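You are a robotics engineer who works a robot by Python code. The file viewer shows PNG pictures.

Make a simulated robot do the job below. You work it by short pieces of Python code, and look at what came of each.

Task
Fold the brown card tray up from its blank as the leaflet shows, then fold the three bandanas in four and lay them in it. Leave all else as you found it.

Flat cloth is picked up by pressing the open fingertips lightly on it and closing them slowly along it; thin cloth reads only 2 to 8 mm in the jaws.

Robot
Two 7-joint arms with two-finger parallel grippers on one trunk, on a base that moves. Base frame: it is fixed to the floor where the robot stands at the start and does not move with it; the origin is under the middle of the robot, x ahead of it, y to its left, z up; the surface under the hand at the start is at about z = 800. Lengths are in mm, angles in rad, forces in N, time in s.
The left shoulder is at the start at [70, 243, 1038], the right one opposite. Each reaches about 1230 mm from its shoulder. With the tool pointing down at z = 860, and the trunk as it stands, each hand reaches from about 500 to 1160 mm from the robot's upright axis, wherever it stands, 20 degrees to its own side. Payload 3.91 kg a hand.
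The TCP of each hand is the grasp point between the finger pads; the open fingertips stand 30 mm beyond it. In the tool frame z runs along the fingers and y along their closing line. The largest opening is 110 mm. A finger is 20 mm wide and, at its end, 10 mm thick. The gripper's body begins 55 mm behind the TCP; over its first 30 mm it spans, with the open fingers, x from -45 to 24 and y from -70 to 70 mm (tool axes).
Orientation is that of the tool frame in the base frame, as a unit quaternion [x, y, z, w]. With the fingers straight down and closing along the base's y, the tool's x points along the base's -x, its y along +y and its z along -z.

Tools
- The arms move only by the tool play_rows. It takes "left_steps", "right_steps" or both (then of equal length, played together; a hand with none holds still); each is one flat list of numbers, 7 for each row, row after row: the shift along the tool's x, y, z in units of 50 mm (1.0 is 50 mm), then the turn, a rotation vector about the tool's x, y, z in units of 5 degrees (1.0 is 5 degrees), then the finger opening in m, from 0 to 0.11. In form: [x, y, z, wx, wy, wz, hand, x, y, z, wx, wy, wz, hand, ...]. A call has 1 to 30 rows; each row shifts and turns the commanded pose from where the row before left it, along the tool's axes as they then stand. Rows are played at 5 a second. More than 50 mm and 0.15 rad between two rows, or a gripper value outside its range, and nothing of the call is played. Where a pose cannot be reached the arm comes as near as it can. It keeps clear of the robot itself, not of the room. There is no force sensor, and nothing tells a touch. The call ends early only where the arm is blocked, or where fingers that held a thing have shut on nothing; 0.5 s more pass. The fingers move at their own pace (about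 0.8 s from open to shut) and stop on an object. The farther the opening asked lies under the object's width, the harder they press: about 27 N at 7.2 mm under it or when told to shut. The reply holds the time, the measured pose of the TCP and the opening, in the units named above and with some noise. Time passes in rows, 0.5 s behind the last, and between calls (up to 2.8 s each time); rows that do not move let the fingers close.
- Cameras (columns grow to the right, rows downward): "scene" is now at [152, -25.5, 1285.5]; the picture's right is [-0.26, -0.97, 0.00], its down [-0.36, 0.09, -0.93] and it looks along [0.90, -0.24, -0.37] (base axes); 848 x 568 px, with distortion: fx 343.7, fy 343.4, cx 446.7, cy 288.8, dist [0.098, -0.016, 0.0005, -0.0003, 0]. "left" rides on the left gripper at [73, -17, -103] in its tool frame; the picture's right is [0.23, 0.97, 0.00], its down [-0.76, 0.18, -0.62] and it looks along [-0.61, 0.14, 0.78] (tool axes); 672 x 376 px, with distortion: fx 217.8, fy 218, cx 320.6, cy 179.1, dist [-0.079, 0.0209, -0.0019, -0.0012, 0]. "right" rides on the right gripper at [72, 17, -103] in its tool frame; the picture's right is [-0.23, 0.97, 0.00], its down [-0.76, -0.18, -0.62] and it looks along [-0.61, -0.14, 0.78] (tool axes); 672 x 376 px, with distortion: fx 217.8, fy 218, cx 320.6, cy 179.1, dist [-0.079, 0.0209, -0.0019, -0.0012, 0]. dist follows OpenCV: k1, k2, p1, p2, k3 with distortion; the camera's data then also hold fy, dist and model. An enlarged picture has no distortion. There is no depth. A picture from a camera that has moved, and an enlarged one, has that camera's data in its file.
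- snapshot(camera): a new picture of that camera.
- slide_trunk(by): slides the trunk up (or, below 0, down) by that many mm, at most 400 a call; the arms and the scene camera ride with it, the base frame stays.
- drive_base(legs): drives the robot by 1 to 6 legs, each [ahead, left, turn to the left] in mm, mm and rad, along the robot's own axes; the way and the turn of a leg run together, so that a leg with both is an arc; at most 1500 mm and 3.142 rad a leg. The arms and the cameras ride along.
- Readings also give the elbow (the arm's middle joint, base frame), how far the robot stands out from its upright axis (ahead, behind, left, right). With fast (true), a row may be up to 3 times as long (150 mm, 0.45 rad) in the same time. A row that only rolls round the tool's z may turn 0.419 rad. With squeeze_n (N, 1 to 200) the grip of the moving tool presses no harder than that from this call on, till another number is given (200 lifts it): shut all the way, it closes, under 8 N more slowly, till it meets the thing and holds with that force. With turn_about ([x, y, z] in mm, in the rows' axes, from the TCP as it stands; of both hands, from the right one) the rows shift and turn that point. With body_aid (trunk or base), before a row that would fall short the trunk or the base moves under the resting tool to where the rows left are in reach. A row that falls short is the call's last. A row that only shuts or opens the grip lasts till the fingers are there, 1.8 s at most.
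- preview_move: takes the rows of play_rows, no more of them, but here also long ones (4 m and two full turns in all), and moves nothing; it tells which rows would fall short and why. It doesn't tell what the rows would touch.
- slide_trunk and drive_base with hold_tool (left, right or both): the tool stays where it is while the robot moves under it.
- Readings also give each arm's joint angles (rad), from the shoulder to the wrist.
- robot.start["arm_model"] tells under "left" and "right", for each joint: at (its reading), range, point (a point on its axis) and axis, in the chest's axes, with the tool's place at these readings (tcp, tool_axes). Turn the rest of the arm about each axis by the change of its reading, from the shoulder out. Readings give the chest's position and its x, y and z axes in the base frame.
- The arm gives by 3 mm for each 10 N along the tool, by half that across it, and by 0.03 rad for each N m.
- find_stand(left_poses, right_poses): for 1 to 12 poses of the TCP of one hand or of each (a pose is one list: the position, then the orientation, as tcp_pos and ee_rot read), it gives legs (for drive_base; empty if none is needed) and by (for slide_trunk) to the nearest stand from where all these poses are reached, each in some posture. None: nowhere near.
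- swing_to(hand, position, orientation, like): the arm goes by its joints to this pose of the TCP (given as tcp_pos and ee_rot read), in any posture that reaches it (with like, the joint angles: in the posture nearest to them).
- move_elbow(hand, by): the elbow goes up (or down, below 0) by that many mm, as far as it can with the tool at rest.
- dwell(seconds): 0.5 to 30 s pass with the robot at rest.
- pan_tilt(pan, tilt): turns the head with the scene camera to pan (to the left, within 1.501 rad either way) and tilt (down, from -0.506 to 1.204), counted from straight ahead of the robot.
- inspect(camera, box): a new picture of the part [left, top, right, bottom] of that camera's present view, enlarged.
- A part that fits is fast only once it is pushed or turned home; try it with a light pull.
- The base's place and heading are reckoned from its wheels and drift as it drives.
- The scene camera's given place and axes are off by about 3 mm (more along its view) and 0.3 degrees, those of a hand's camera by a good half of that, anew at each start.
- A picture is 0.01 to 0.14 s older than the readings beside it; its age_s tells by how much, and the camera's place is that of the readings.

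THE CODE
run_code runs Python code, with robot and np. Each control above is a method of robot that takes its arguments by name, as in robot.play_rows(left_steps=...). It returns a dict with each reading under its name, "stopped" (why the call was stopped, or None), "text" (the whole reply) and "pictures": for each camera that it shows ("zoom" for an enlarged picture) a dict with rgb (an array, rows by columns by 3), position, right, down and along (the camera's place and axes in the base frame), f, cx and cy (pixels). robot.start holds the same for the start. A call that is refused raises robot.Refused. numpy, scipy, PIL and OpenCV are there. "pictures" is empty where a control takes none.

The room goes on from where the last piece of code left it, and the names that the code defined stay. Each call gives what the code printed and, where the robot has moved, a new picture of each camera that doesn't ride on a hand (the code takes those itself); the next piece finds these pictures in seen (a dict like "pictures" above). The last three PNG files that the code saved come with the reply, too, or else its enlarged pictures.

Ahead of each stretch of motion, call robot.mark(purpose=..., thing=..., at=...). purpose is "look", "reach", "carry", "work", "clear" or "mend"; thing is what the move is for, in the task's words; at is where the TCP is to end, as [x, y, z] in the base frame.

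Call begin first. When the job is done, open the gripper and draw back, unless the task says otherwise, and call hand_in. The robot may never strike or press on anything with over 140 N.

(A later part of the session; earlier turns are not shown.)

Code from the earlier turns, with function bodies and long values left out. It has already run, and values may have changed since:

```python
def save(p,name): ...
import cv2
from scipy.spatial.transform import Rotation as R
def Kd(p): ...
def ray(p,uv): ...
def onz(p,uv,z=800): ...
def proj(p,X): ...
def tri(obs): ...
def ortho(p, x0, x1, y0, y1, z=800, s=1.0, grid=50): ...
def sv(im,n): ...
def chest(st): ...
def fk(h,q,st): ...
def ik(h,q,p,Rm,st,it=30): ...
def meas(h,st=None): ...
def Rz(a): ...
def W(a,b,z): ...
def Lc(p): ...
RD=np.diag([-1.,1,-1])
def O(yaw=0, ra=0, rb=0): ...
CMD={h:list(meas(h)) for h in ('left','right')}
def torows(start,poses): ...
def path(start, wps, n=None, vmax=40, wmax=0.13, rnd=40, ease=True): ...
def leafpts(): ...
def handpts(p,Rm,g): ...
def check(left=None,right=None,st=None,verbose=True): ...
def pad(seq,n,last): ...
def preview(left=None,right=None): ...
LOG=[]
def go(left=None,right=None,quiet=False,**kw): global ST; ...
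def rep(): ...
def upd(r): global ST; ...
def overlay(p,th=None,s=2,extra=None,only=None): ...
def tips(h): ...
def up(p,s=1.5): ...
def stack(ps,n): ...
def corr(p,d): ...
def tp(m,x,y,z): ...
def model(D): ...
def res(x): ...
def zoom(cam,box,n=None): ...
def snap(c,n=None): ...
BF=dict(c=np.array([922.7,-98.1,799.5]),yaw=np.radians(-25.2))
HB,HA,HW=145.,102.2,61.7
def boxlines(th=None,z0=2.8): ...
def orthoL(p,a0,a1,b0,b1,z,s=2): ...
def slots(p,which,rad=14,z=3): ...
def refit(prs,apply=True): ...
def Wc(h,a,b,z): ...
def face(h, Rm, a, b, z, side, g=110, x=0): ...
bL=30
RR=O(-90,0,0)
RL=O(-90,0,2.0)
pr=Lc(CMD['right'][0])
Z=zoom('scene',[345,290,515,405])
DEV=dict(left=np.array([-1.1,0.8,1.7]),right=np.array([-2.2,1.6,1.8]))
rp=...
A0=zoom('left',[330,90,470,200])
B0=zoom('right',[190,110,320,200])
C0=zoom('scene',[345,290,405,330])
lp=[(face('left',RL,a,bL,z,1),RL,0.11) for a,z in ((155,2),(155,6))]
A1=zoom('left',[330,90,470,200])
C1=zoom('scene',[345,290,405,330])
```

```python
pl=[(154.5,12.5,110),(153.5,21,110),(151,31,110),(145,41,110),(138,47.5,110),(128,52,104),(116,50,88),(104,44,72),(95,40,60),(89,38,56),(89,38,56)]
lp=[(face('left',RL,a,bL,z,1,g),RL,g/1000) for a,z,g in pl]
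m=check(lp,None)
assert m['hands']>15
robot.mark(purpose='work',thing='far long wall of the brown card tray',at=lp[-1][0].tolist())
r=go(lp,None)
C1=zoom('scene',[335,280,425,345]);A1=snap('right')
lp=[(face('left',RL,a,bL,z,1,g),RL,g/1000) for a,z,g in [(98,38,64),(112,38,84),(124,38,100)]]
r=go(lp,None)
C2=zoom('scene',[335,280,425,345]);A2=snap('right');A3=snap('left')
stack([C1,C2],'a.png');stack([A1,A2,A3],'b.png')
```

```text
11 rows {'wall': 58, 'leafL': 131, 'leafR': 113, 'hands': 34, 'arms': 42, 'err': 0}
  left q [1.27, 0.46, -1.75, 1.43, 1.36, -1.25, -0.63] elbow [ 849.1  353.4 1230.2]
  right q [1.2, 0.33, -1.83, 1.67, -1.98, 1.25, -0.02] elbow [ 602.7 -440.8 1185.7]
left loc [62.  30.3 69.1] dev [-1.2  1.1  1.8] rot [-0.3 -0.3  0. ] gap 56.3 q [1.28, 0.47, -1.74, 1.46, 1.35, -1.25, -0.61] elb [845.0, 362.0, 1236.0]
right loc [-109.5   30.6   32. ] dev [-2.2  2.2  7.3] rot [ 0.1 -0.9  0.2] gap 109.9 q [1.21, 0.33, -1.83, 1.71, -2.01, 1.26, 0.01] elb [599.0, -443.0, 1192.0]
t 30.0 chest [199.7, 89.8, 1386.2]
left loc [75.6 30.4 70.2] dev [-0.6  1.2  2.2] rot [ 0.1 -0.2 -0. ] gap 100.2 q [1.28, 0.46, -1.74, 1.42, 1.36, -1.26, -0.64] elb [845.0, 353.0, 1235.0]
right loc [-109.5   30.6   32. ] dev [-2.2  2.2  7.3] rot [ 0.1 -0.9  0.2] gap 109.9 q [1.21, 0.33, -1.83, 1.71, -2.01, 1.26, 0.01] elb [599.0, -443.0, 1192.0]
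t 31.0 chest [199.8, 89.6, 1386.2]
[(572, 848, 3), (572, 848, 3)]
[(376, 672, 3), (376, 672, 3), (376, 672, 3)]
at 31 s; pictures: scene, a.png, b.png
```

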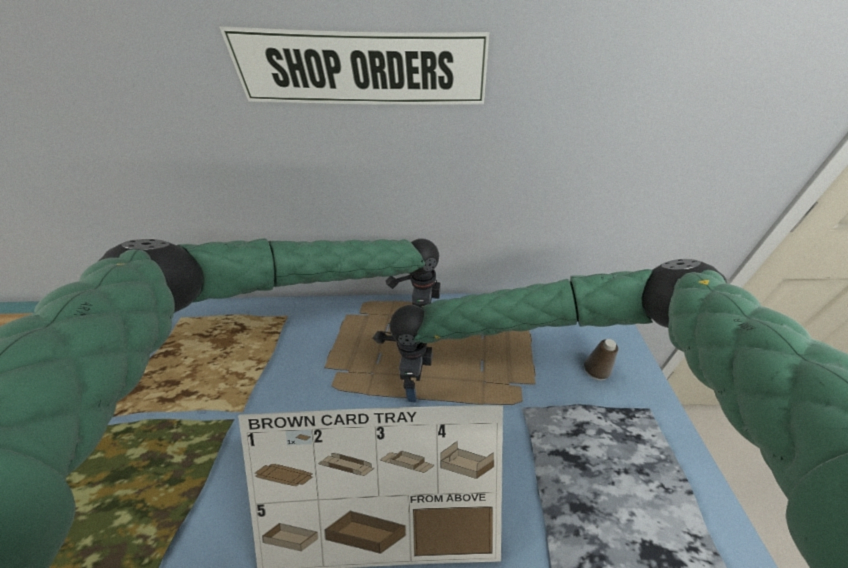

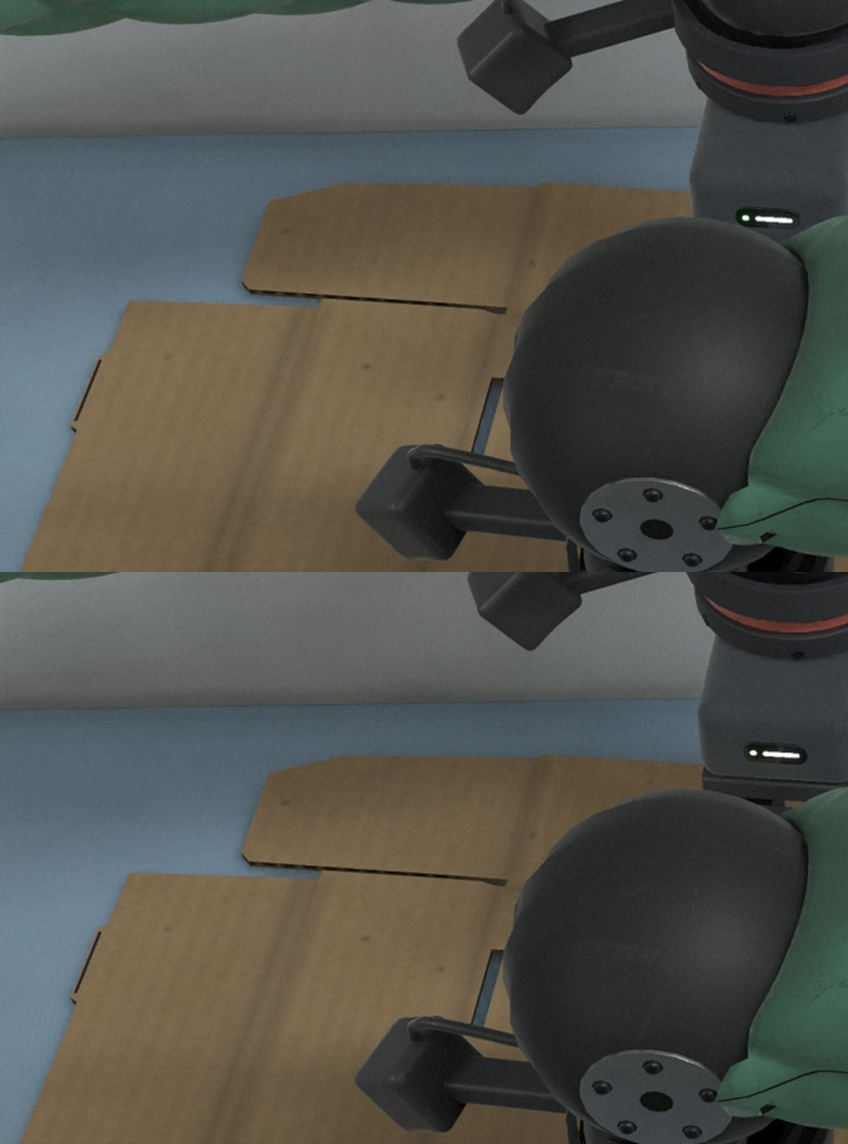

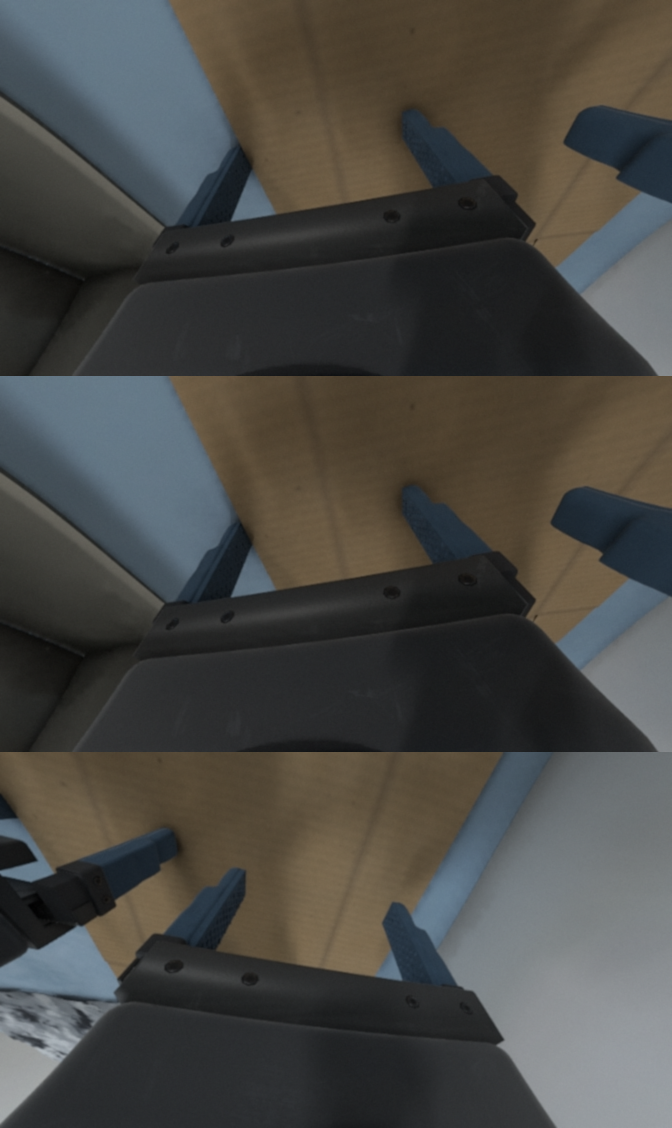

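```python
print(LOG[-3][:330]);
import re
def parse(txt,h):
    g=lambda k: eval(re.search(k+r': (\[.*?\]|[\d.]+)',txt).group(1))
    return np.array(g(h+'_tcp_pos')),R.from_quat(g(h+'_ee_rot')).as_matrix(),g(h+'_finger_gap')
def onface(p,uv,m,y):
    o=(np.array(p['position'])-m[0])@m[1];v=ray(p,uv)@m[1]
    return o+v*((y-o[1])/v[:,1:2])
m0=parse(LOG[-4],'left');m1=parse(LOG[-3],'left');mr=parse(LOG[-4],'right')
print(onface(A0,[(330,213),(289,287),(443,0),(241,377)],m0,55))
print(onface(A1,[(330,213),(289,287)],m1,55))
print(onface(B0,[(284,535-378),(331,624-378)],mr,-55))
def big(p,box,s): 
    return cv2.resize(p['rgb'][box[1]:box[3],box[0]:box[2]],None,fx=s,fy=s,interpolation=cv2.INTER_CUBIC)
def mk(p,m,y,box,s):
    im=big(p,box,s).astype(float);im=np.clip((im/255)**0.6*300,0,255).astype(np.uint8).copy()
    for z,c in((30,(255,0,0)),(27,(255,255,0))):
        for x in(-9.5,9.5):
            uv=(proj(p,m[0]+m[1]@np.array([x,y,z]))[0]-box[:2]+.5)*s-.5;cv2.drawMarker(im,tuple(int(round(v)) for v in uv),c,cv2.MARKER_CROSS,9,1)
    return im
sv(np.hstack([mk(A0,m0,55,[260,180,400,320],4),mk(B0,mr,-55,[230,130,370,270],4)]),'a.png')
Z=zoom('scene',[325,285,425,400]);sv(overlay(Z,s=1.5),'b.png')
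Lr=snap('left');sv(overlay(Lr),'c.png')
```

```text
t: 27.8
left_tcp_pos: [1023.1, -107.3, 838.8]
left_ee_rot: [0.833, 0.553, -0.006, -0.007]
left_finger_gap: 110.1
left_joint angles: [1.253, 0.407, -1.742, 1.302, 1.361, -1.218, -0.703]
left_elbow: [843.0, 327.0, 1220.0]
right_tcp_pos: [822.0, -22.6, 832.1]
right_ee_rot: [0.832, 0.554, 0.004, 0.006]
right_finger_gap: 110.1
right_
[[ 10.8  55.   27.1]
 [ -9.2  55.   27.5]
 [ 53.9  55.   27.7]
 [-37.9  55.   27.2]]
[[ 1963.4    55.  -1881.1]
 [  767.5    55.   -444.6]]
[[ 10.2 -55.   28.5]
 [ -8.9 -55.   28.6]]
at 31 s; pictures: a.png, b.png, c.png
```

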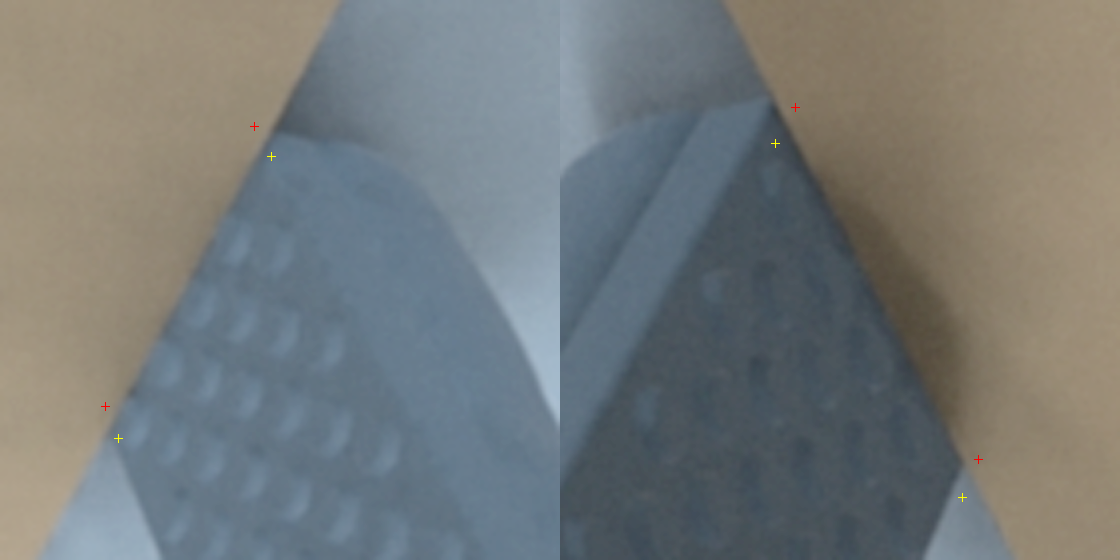

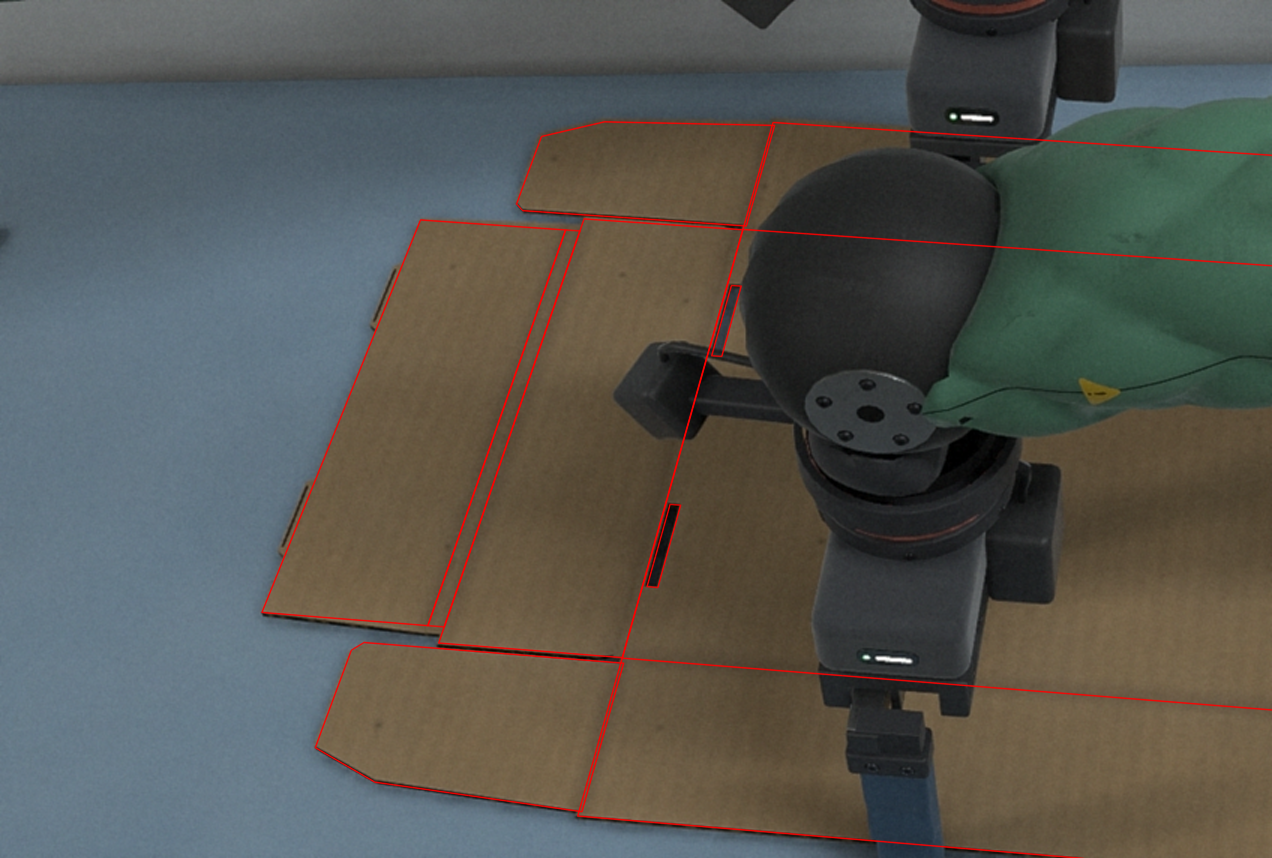

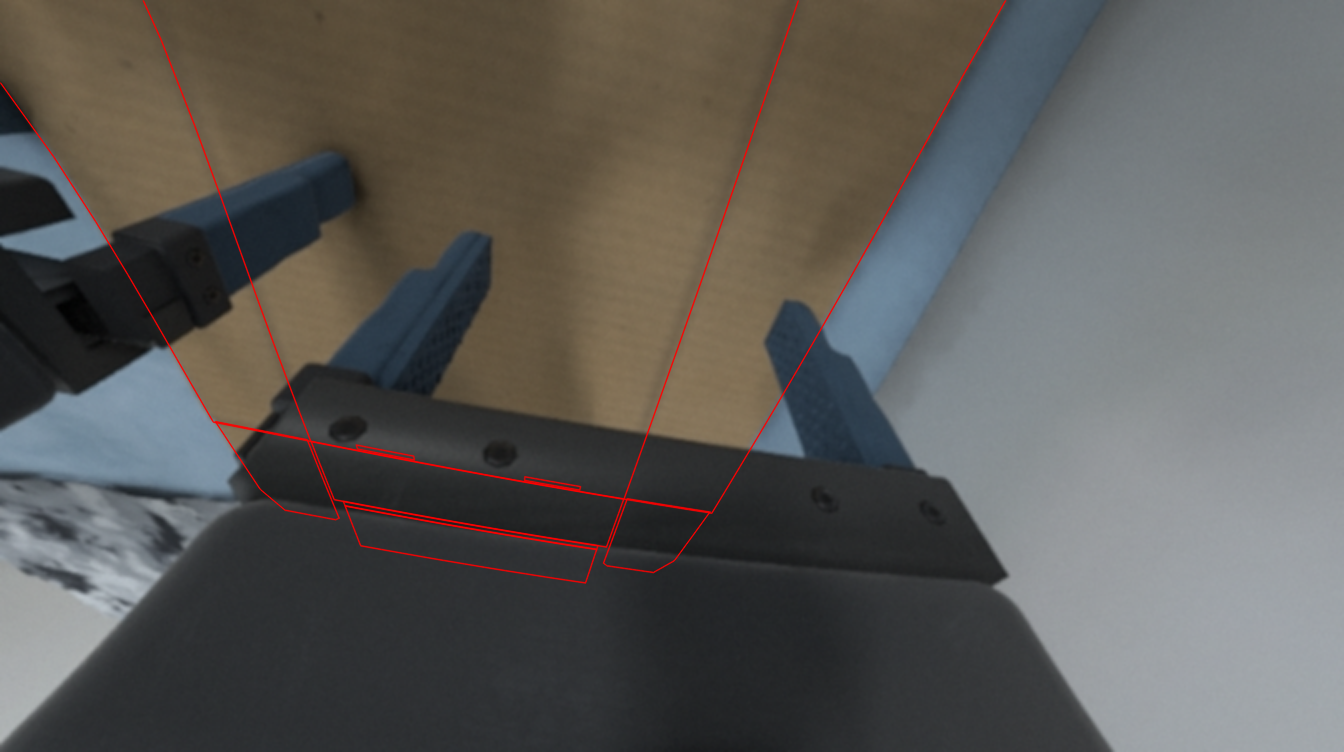

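```python
def Ra(d): return R.from_rotvec([np.radians(d),0,0]).as_matrix()
def Rb(d): return R.from_rotvec([0,np.radians(d),0]).as_matrix()
def Rc(d): return Rz(np.radians(d))
def OB_(M): return Rz(BF['yaw'])@M@RD
def at(h,Rm,tool,a,b,z,g=110): return (Wc(h,a,b,z)-Rm@np.array(tool,float),Rm,g/1000)
def OLf(tau,phi,psi): return OB_(Rb(tau)@Ra(phi)@Rc(psi)@Rb(2)@Rc(-90))
c1=(10,55,29);bC=38
lp=path(CMD['left'],[at('left',OLf(0,0,5),c1,169,bC,22),at('left',OLf(0,0,5),c1,169,bC,-0.2)],n=5,rnd=8)
lp=[(p,Rm,0.11) for p,Rm,g in lp]
lp+=[at('left',OLf(0,0,5),c1,a,bC,-0.2) for a in (165,161,159)]
lp+=[at('left',OLf(t,f,5),c1,158.8,bC,z) for t,f,z in ((0.5,0,4),(2,5,9),(4,12,13),(6,19,15),(7.5,26,16),(8,31,16))]
lp+=[at('left',OLf(8,31,s),c1,158.8,bC,16) for s in (2,0)]
RR2=O(-90,0,-4.5)
rp=path(CMD['right'],[at('right',RR2,(0,-55,30),-164,30,-0.3)],n=4)
n=len(lp);rp=pad(rp,n,None)
m=check(lp,rp);preview(lp,rp)
for i in range(7,n):
    p,Rm,g=lp[i];T=np.array([Lc(p+Rm@np.array([x,y,30]))+DEV['left'] for x,y in((10,55),(-10,55),(-10,65),(-10,-55),(-10,-65))]);print(T[:,[0,2]].round(1).tolist())
```

```text
16 rows {'wall': 45, 'leafL': 118, 'leafR': 103, 'hands': 53, 'arms': 31, 'err': 0}
  left q [1.3, 0.14, -1.93, 1.03, 1.31, -1.62, -0.69] elbow [ 836.5  183.9 1231.5]
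  right q [1.21, 0.33, -1.84, 1.71, -2.07, 1.25, 0.04] elbow [ 602.7 -442.3 1192.6]
every row is in reach
[[159.0, -1.2], [160.7, -1.2], [170.7, -1.5], [51.2, 2.6], [41.2, 3.0]]
[[158.8, 3.0], [160.5, 3.0], [170.5, 2.5], [51.0, 7.8], [41.1, 8.2]]
[[158.7, 8.0], [160.4, 6.2], [170.4, 5.6], [51.1, 13.0], [41.1, 13.6]]
[[158.7, 12.0], [160.1, 7.8], [170.1, 6.9], [51.0, 17.2], [41.1, 18.0]]
[[158.7, 14.1], [159.7, 7.4], [169.6, 6.3], [50.9, 19.4], [41.0, 20.5]]
[[158.6, 15.1], [159.2, 6.2], [169.1, 5.0], [50.6, 19.8], [40.7, 21.0]]
[[158.6, 15.2], [158.9, 4.8], [168.8, 3.5], [50.3, 18.4], [40.4, 19.6]]
[[158.6, 15.2], [157.9, 4.9], [167.8, 3.4], [49.3, 21.5], [39.4, 23.0]]
[[158.6, 15.2], [157.2, 5.0], [167.1, 3.3], [48.8, 23.5], [39.0, 25.2]]
at 31 s; pictures: scene
```

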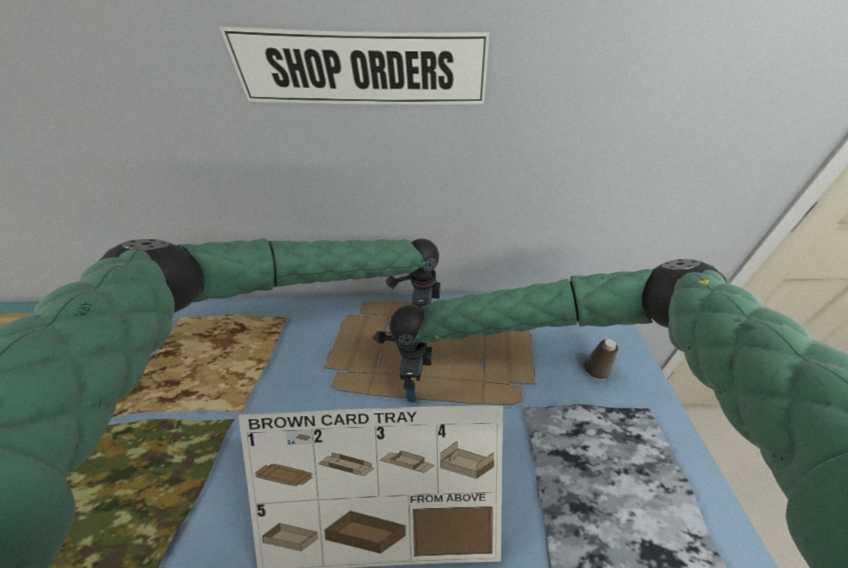

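```python
def OLf(tau,phi,psi): return OB_(Rb(tau)@Ra(phi)@Rc(psi)@Rb(2.6)@Rc(-90))
bC=36
lp=path(CMD['left'],[at('left',OLf(0,0,5),c1,169.5,bC,22),at('left',OLf(0,0,5),c1,169.5,bC,-0.2)],n=5,rnd=8)
lp=[(p,Rm,0.11) for p,Rm,g in lp]
lp+=[at('left',OLf(0,0,5),c1,a,bC,-0.2) for a in (165,161,159)]
lp+=[at('left',OLf(t,f,5),c1,158.8,bC,z) for t,f,z in ((0.5,0,4),(2,5,9),(4,12,13),(6,19,15),(7.5,26,16),(8,31,16))]
lp+=[at('left',OLf(8,31,s),c1,158.8,bC,16) for s in (2,0)]
rp=pad(rp[:4],len(lp),None)
m=check(lp,rp,verbose=False);assert min(m['wall'],m['hands'])>20
robot.mark(purpose='mend',thing='far long wall of the brown card tray',at=lp[-1][0].tolist())
r=go(lp,rp)
A1=zoom('left',[330,90,470,200]);A2=snap('right');C1=zoom('scene',[325,270,545,415],'b.png')
stack([A1,A2],'a.png')
```

```text
left loc [110.6  10.6  45.6] dev [0.8 0.2 2.2] rot [ 0.1 -0.4 -0.2] gap 110.1 q [1.32, 0.15, -1.94, 1.08, 1.32, -1.63, -0.66] elb [838.0, 190.0, 1243.0]
right loc [-113.2   29.8   34.4] dev [-3.9  1.4  2.3] rot [ 0.1  0.7 -0.1] gap 110.1 q [1.21, 0.34, -1.84, 1.74, -2.07, 1.27, 0.06] elb [599.0, -444.0, 1195.0]
t 34.6 chest [201.8, 87.9, 1386.6]
[(378, 672, 3), (376, 672, 3)]
at 35 s; pictures: scene, b.png, a.png
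```

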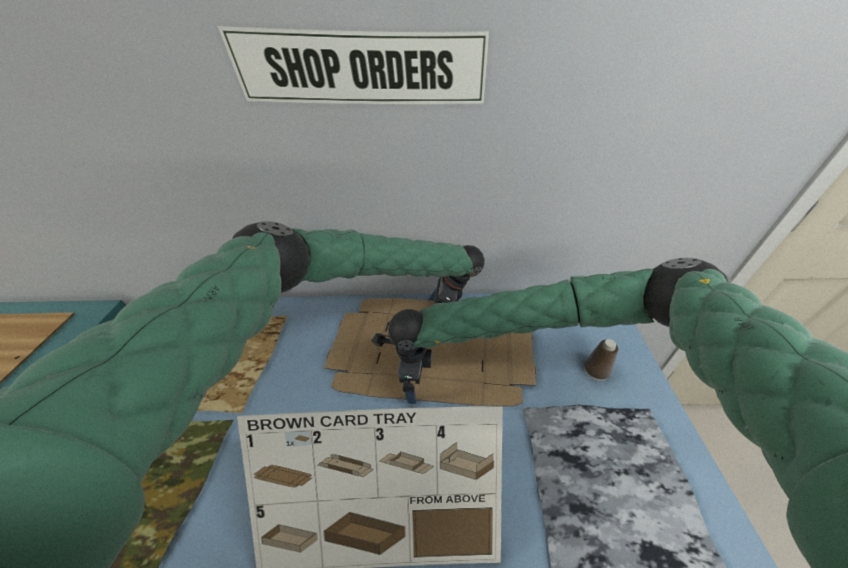

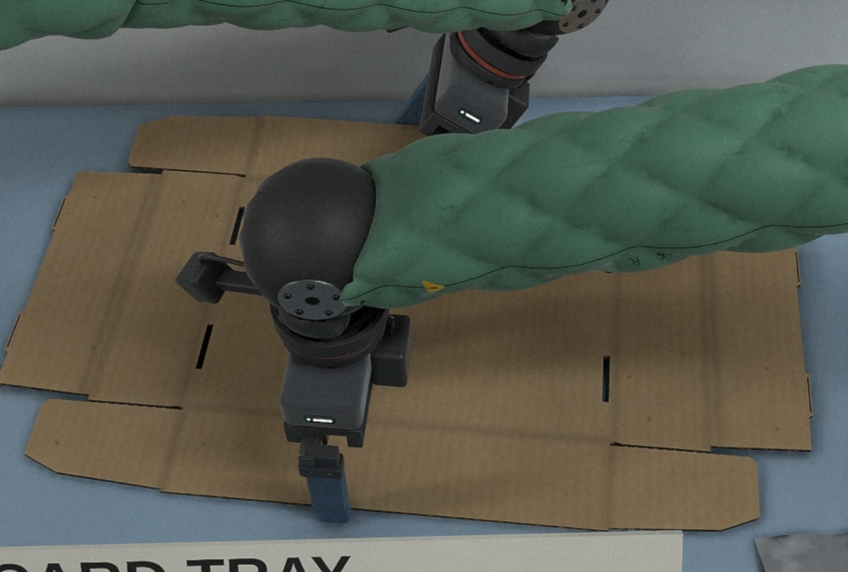

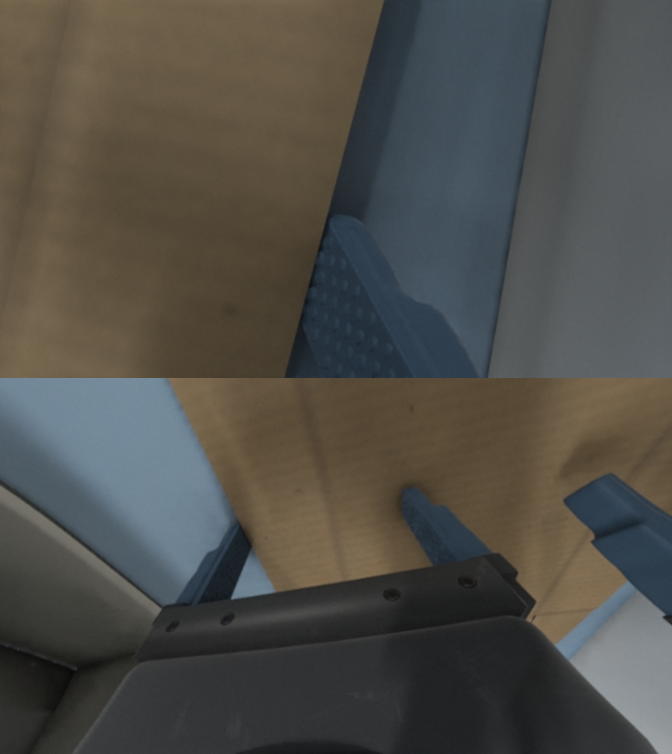

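```python
print(onface(A1,[(330,215),(303,318)],meas('left'),55))
cp=(0,55,23);RLw=OLf(8,31,0)
p=Lc(CMD['left'][0]+RLw@np.array(cp))+DEV['left'];print(p)
bC=p[1]
lp=[at('left',RLw,cp,a,bC,z) for a,z in ((157,p[2]),(155.5,p[2]),(154.8,p[2]+1.5),(153,22.5),(150,30),(146.5,37),(142,43))]
rp=[at('right',O(-90,0,t),(0,-55,30),-164,30,z) for t,z in((-3.5,-0.8),(-1.5,-2),(0,-4),(0,-4.5))]
rp=pad(rp,len(lp),None)
m=check(lp,rp,verbose=False);assert min(m['wall'],m['hands'])>20
robot.mark(purpose='work',thing='far long wall of the brown card tray',at=lp[-1][0].tolist())
r=go(lp,rp)
A1=zoom('left',[330,90,470,200]);A2=snap('right');C1=zoom('scene',[325,270,545,415],'b.png')
stack([A1,A2],'a.png')
```

```text
[[10.4 55.  26.1]
 [-9.  55.  15.6]]
[159.1  24.3  15.9]
left loc [93.8 11.  72.1] dev [1.  0.6 1.7] rot [ 0.1 -0.5 -0.3] gap 110.1 q [1.35, 0.19, -1.92, 1.17, 1.32, -1.66, -0.62] elb [845.0, 210.0, 1257.0]
right loc [-111.6   29.4   32. ] dev [-4.8  1.   8.3] rot [ 0.1 -0.9 -0.2] gap 110.1 q [1.21, 0.33, -1.83, 1.71, -2.01, 1.26, 0.02] elb [599.0, -443.0, 1192.0]
t 36.3 chest [199.2, 88.2, 1386.6]
[(378, 672, 3), (376, 672, 3)]
at 36 s; pictures: scene, b.png, a.png
```

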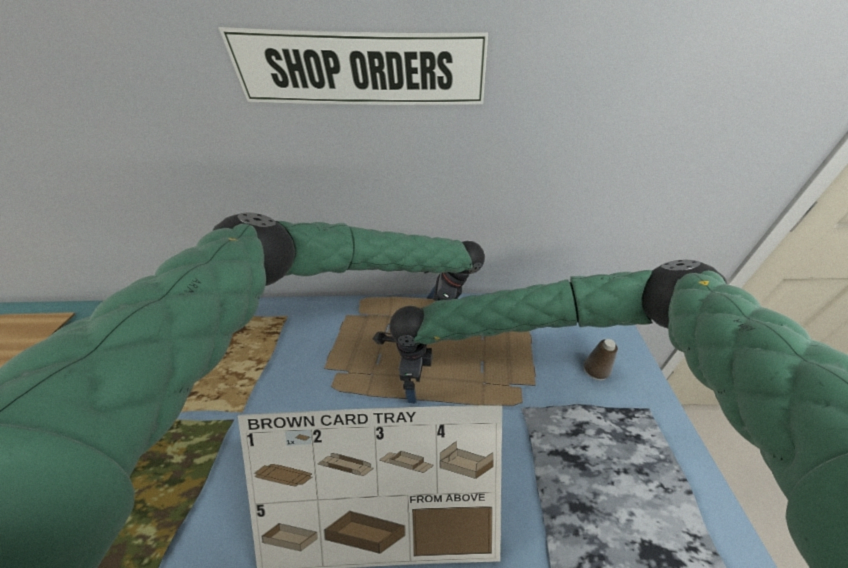

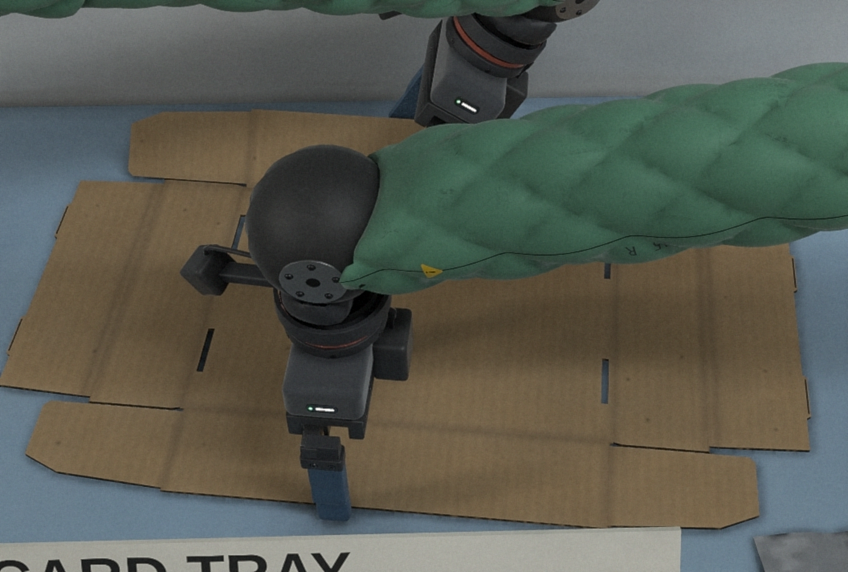

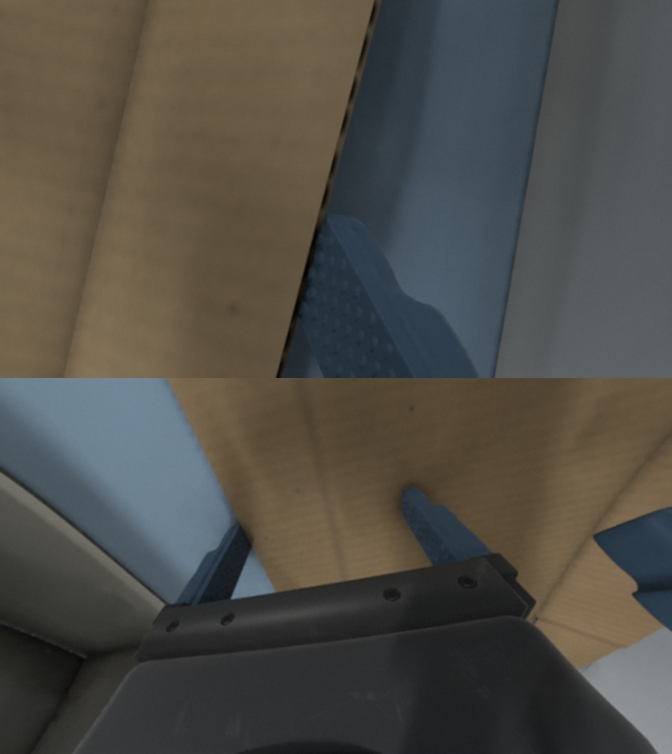

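```python
def tipL(tau,phi,a,z,g,b=28): return at('left',OLf(tau,phi,0),(0,g/2,30),a,b,z,g)
lp=[tipL(*x) for x in [(8,29,135,41.5,110),(7,25,126,44.5,110),(6,19,115,46.5,100),(4,13,103,48,86),(2,7,91,47.5,72),(1,2,81,45.5,60),(0,0,74,43,56),(0,0,73,42.5,56)]]
m=check(lp,None);assert min(m['wall'],m['hands'])>15
robot.mark(purpose='work',thing='far long wall of the brown card tray',at=lp[-1][0].tolist())
r=go(lp,None)
C1=zoom('scene',[335,280,425,345]);A1=snap('left')
lp=[tipL(0,0,*x) for x in [(84,45,66),(104,46,92),(124,44,110)]]
r=go(lp,None)
C2=zoom('scene',[335,280,425,345]);A2=snap('right');A3=snap('left')
stack([C1,C2],'a.png');stack([A1,A3,A2],'b.png')
```

```text
8 rows {'wall': 66, 'leafL': 151, 'leafR': 112, 'hands': 17, 'arms': 35, 'err': 0}
  left q [1.27, 0.47, -1.74, 1.47, 1.36, -1.27, -0.61] elbow [ 846.5  361.3 1231.7]
  right q [1.19, 0.33, -1.83, 1.66, -1.98, 1.25, -0.03] elbow [ 601.4 -439.7 1185.7]
left loc [47.4 27.6 75.1] dev [-0.1  0.4  3.1] rot [ 0.2 -0.7 -0.3] gap 57.0 q [1.28, 0.48, -1.74, 1.5, 1.34, -1.27, -0.59] elb [844.0, 369.0, 1238.0]
right loc [-110.3   29.7   31.8] dev [-3.5  1.3  8.1] rot [-0.  -1.1  0.2] gap 110.1 q [1.21, 0.33, -1.83, 1.71, -2.01, 1.26, 0.01] elb [599.0, -443.0, 1192.0]
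t 38.1 chest [199.1, 89.5, 1386.6]
left loc [70.7 27.8 76.4] dev [-0.8  0.6  1.6] rot [-0.1 -0.1  0. ] gap 109.9 q [1.28, 0.46, -1.74, 1.44, 1.38, -1.27, -0.64] elb [846.0, 354.0, 1240.0]
right loc [-109.5   30.    31.8] dev [-2.7  1.6  8.1] rot [ 0.  -1.2  0. ] gap 110.1 q [1.21, 0.33, -1.83, 1.71, -2.01, 1.27, 0.01] elb [599.0, -443.0, 1192.0]
t 39.1 chest [199.7, 89.3, 1386.0]
[(572, 848, 3), (572, 848, 3)]
[(376, 672, 3), (376, 672, 3), (376, 672, 3)]
at 39 s; pictures: scene, a.png, b.png
```

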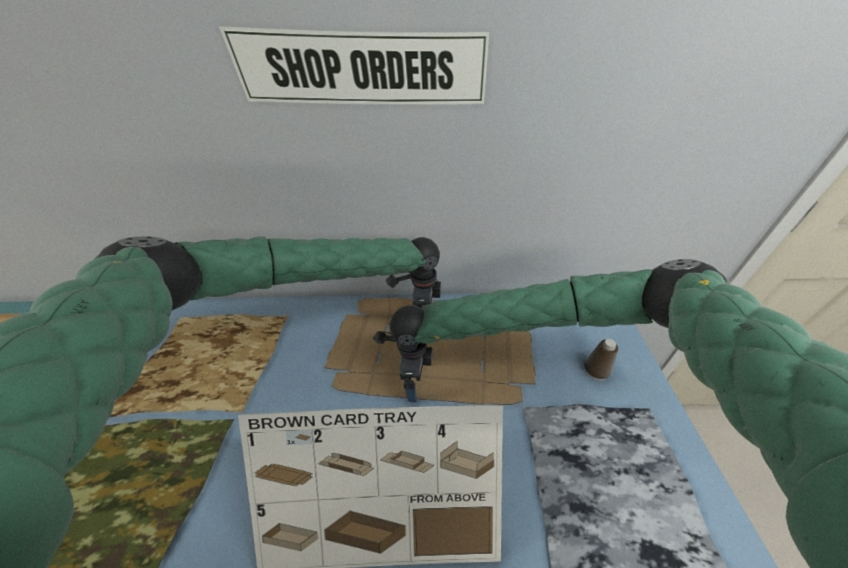

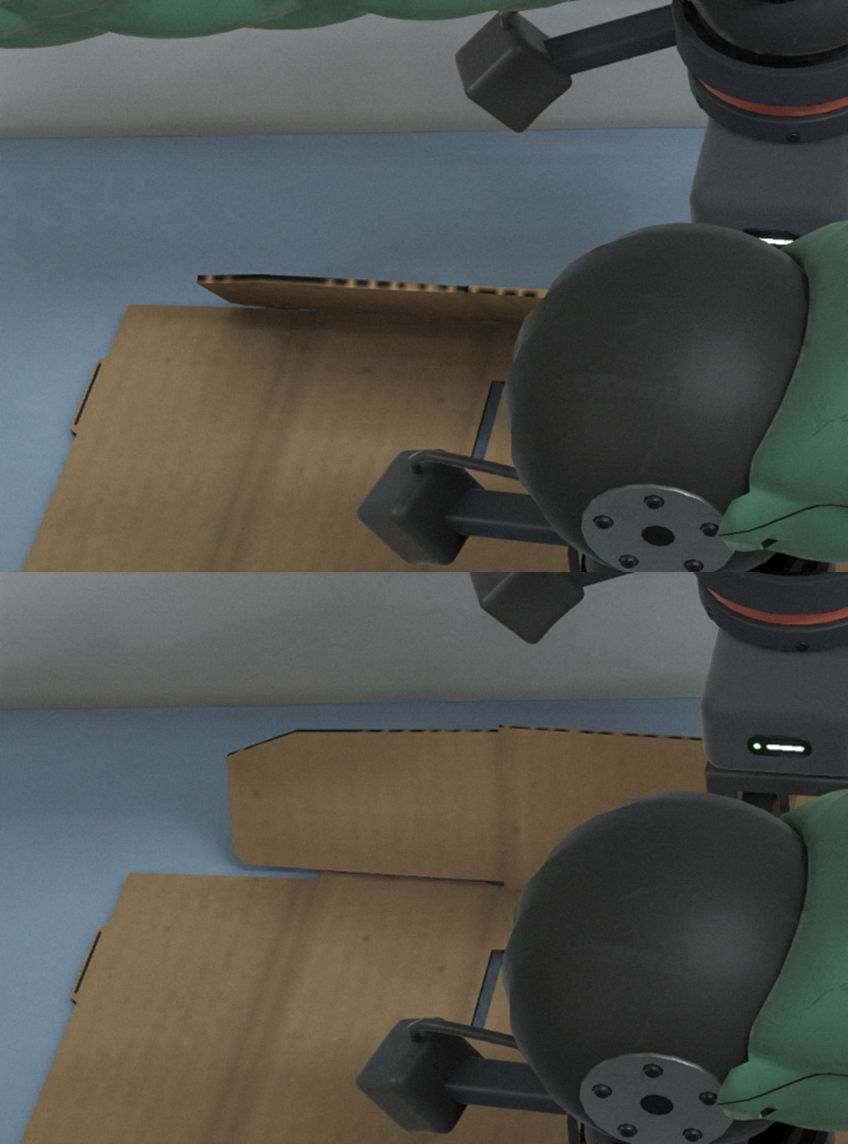

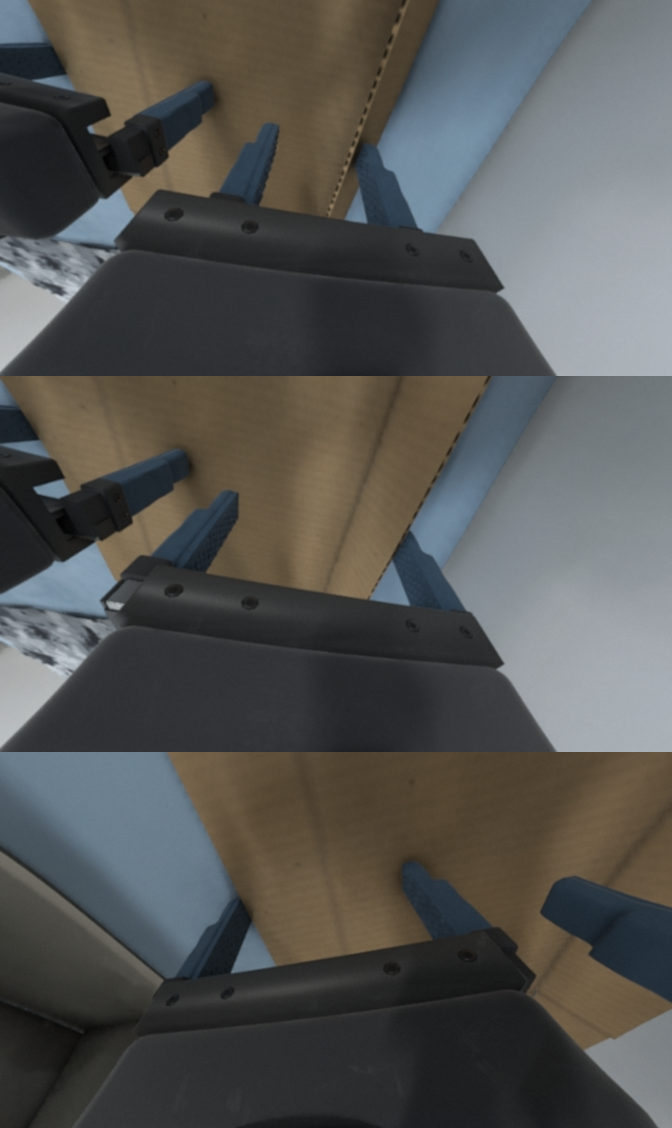

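```python
def wallang(p,uv,sa,b,d=61.7,off=0.):
    best=min(((np.linalg.norm(proj(p,W(sa*(HA+d*np.cos(t)+off*np.sin(t)),b,2.8+d*np.sin(t)-off*np.cos(t)))[0]-uv),np.degrees(t)) for t in np.radians(np.arange(-5,185,.25))))
    return best
print(wallang(C1,(468,292),1,145),wallang(C2,(500,728-572),1,145))
lp=[tipL(0,0,*x) for x in [(138,41,110),(150,33,110),(156,27,110)]]
robot.mark(purpose='work',thing='far long wall of the brown card tray',at=lp[-1][0].tolist())
r=go(lp,None)
C3=zoom('scene',[335,280,425,345],'a.png');A3=snap('left','b.png')
```

```text
(np.float64(1.494260214844443), np.float64(125.74999999999999)) (np.float64(1.481293640019143), np.float64(72.0))
left loc [102.2  28.1  60. ] dev [-1.3  0.9  2.2] rot [-0.1 -0.1  0. ] gap 109.8 q [1.26, 0.41, -1.72, 1.32, 1.39, -1.26, -0.7] elb [845.0, 330.0, 1228.0]
right loc [-109.4   30.    31.8] dev [-2.6  1.6  8.1] rot [ 0.  -1.2  0. ] gap 110.1 q [1.21, 0.33, -1.83, 1.71, -2.01, 1.26, 0.01] elb [599.0, -443.0, 1192.0]
t 40.1 chest [199.7, 89.1, 1386.1]
at 40 s; pictures: scene, a.png, b.png
```

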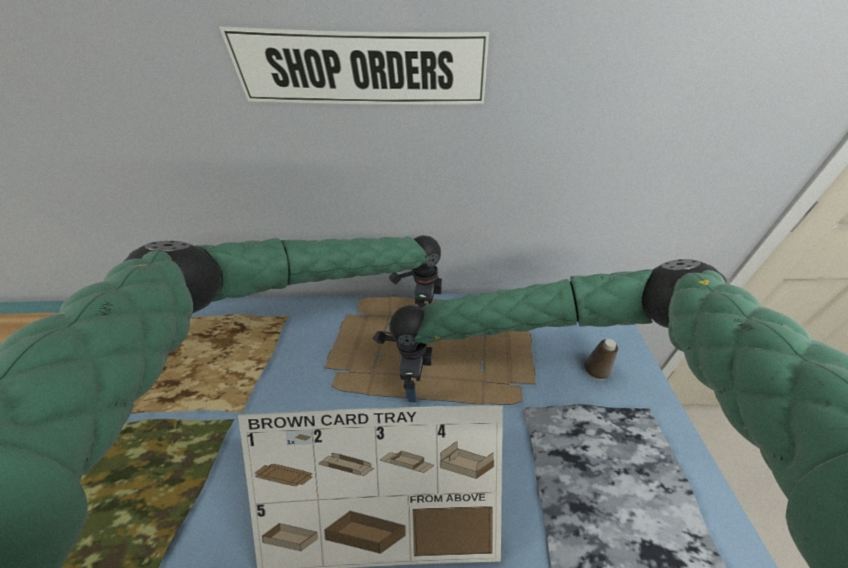

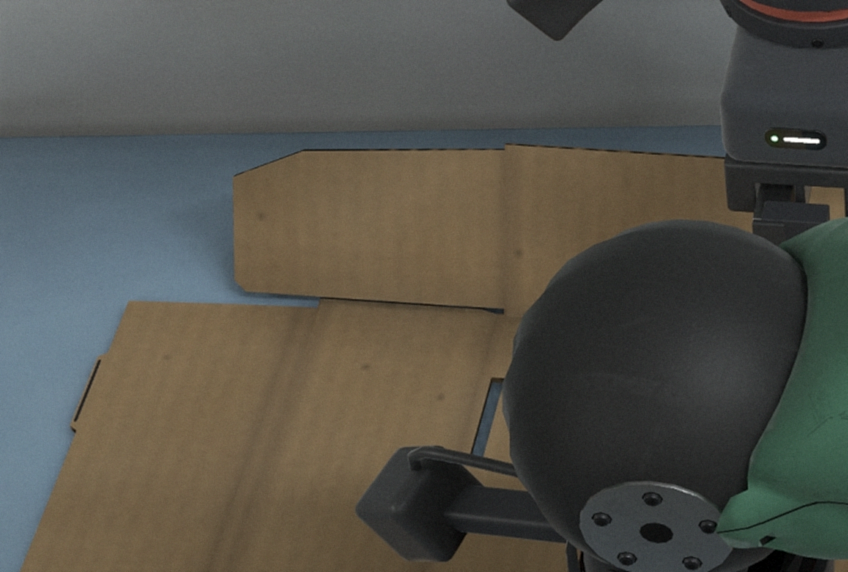

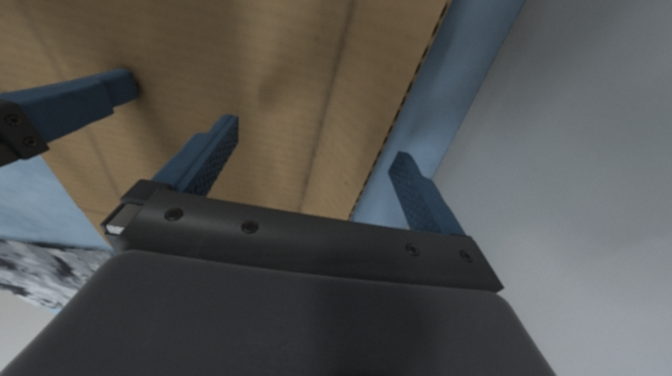

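```python
print(wallang(C3,(505,145),1,145))
Lz=zoom('left',[300,0,500,220],'a.png')
sv(overlay(snap('left'),dict(F=60)),'b.png')
```

```text
(np.float64(0.13458487851068457), np.float64(63.0))
at 40 s; pictures: a.png, b.png
```

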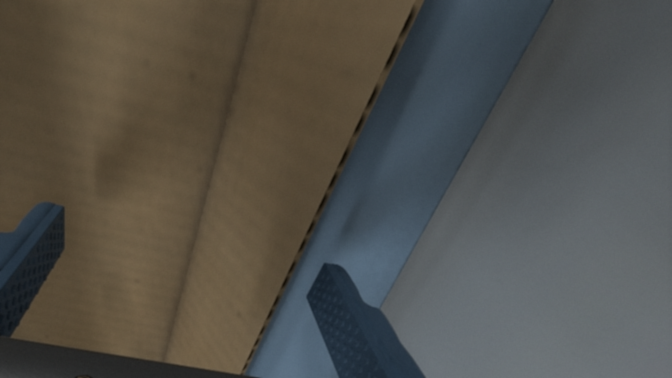

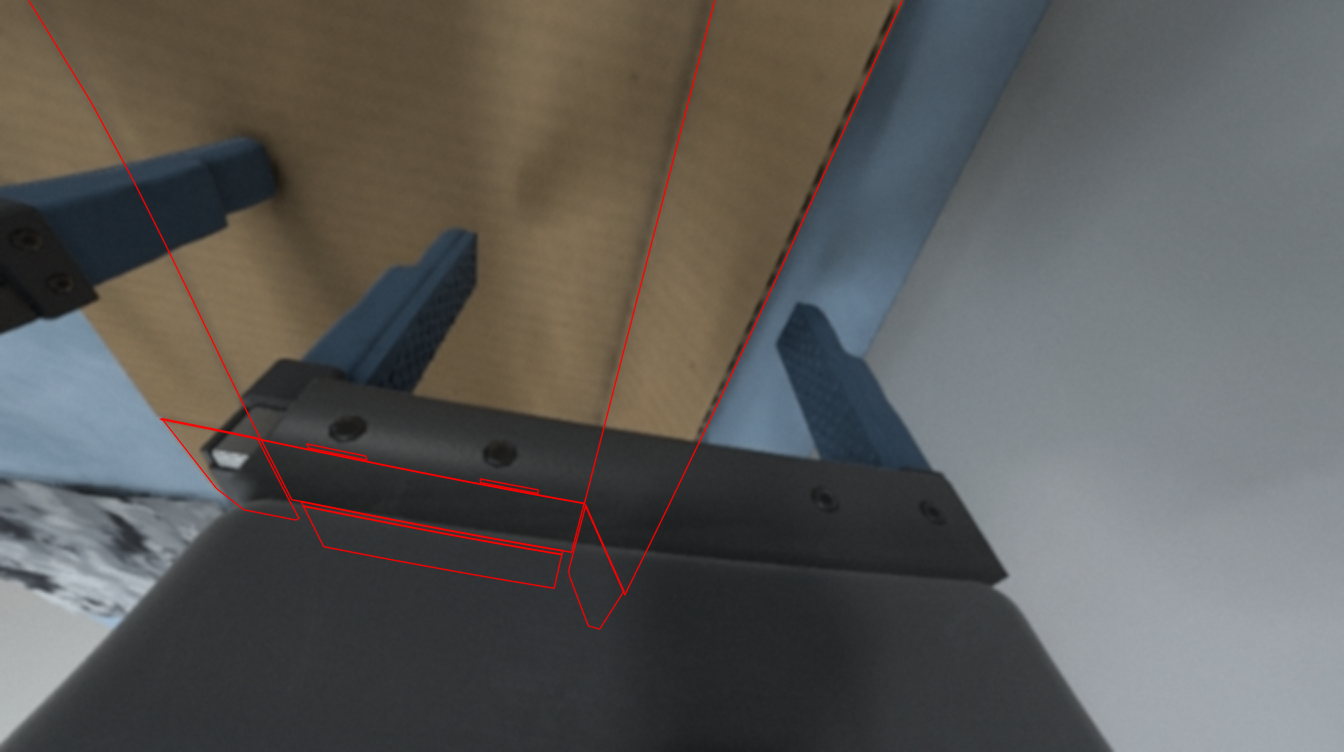

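```python
def arcpt(th,d=49,sa=1):
    t=np.radians(th);return sa*(HA+d*np.cos(t)+3*np.sin(t)),2.8+d*np.sin(t)-3*np.cos(t)
lp=[tipL(0,0,144,36,104),tipL(2,0,126,44,84),tipL(5,0,106,49,60)]
for th,tau,g in((112,8,40),(130,10,30),(146,10,30),(158,10,30),(163,10,30)):
    a,z=arcpt(th);lp.append(tipL(tau,0,a-1,z-1.5,g))
m=check(lp,None);assert min(m['wall'],m['hands'])>15
robot.mark(purpose='work',thing='far long wall of the brown card tray',at=lp[-1][0].tolist())
r=go(lp,None)
C1=zoom('scene',[335,280,425,345]);A1=snap('left')
lp=[tipL(tau,0,*arcpt(th),g) for th,tau,g in((150,10,30),(128,8,44),(102,5,70))]+[tipL(2,0,118,48,96),tipL(0,0,126,44,110)]
r=go(lp,None)
C2=zoom('scene',[335,280,425,345]);A3=snap('left')
stack([C1,C2],'a.png');stack([A1,A3],'b.png')
```

```text
8 rows {'wall': 64, 'leafL': 130, 'leafR': 112, 'hands': 32, 'arms': 43, 'err': 0}
  left q [1.24, 0.42, -1.73, 1.33, 1.5, -1.37, -0.73] elbow [ 843.6  333.9 1213. ]
  right q [1.19, 0.33, -1.83, 1.67, -1.98, 1.25, -0.03] elbow [ 601.5 -439.7 1185.7]
left loc [51.1 27.8 62.8] dev [ 2.9  0.6 13.5] rot [ 0.1 -1.2  0.1] gap 30.4 q [1.26, 0.44, -1.72, 1.38, 1.49, -1.36, -0.7] elb [843.0, 343.0, 1225.0]
right loc [-109.4   30.    31.7] dev [-2.6  1.6  8. ] rot [ 0.  -1.2  0. ] gap 110.1 q [1.21, 0.33, -1.83, 1.7, -2.01, 1.26, 0.01] elb [599.0, -442.0, 1192.0]
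t 42.2 chest [197.1, 90.2, 1386.2]
left loc [72.3 27.2 77. ] dev [-1.2  0.   2.2] rot [0.1 0.1 0.2] gap 110.1 q [1.28, 0.46, -1.74, 1.43, 1.38, -1.28, -0.64] elb [847.0, 352.0, 1239.0]
right loc [-109.4   30.    31.7] dev [-2.6  1.6  8. ] rot [ 0.  -1.2  0. ] gap 110.1 q [1.21, 0.33, -1.83, 1.71, -2.01, 1.27, 0.01] elb [599.0, -443.0, 1192.0]
t 45.1 chest [199.6, 89.4, 1385.5]
[(572, 848, 3), (572, 848, 3)]
[(376, 672, 3), (376, 672, 3)]
at 45 s; pictures: scene, a.png, b.png
```

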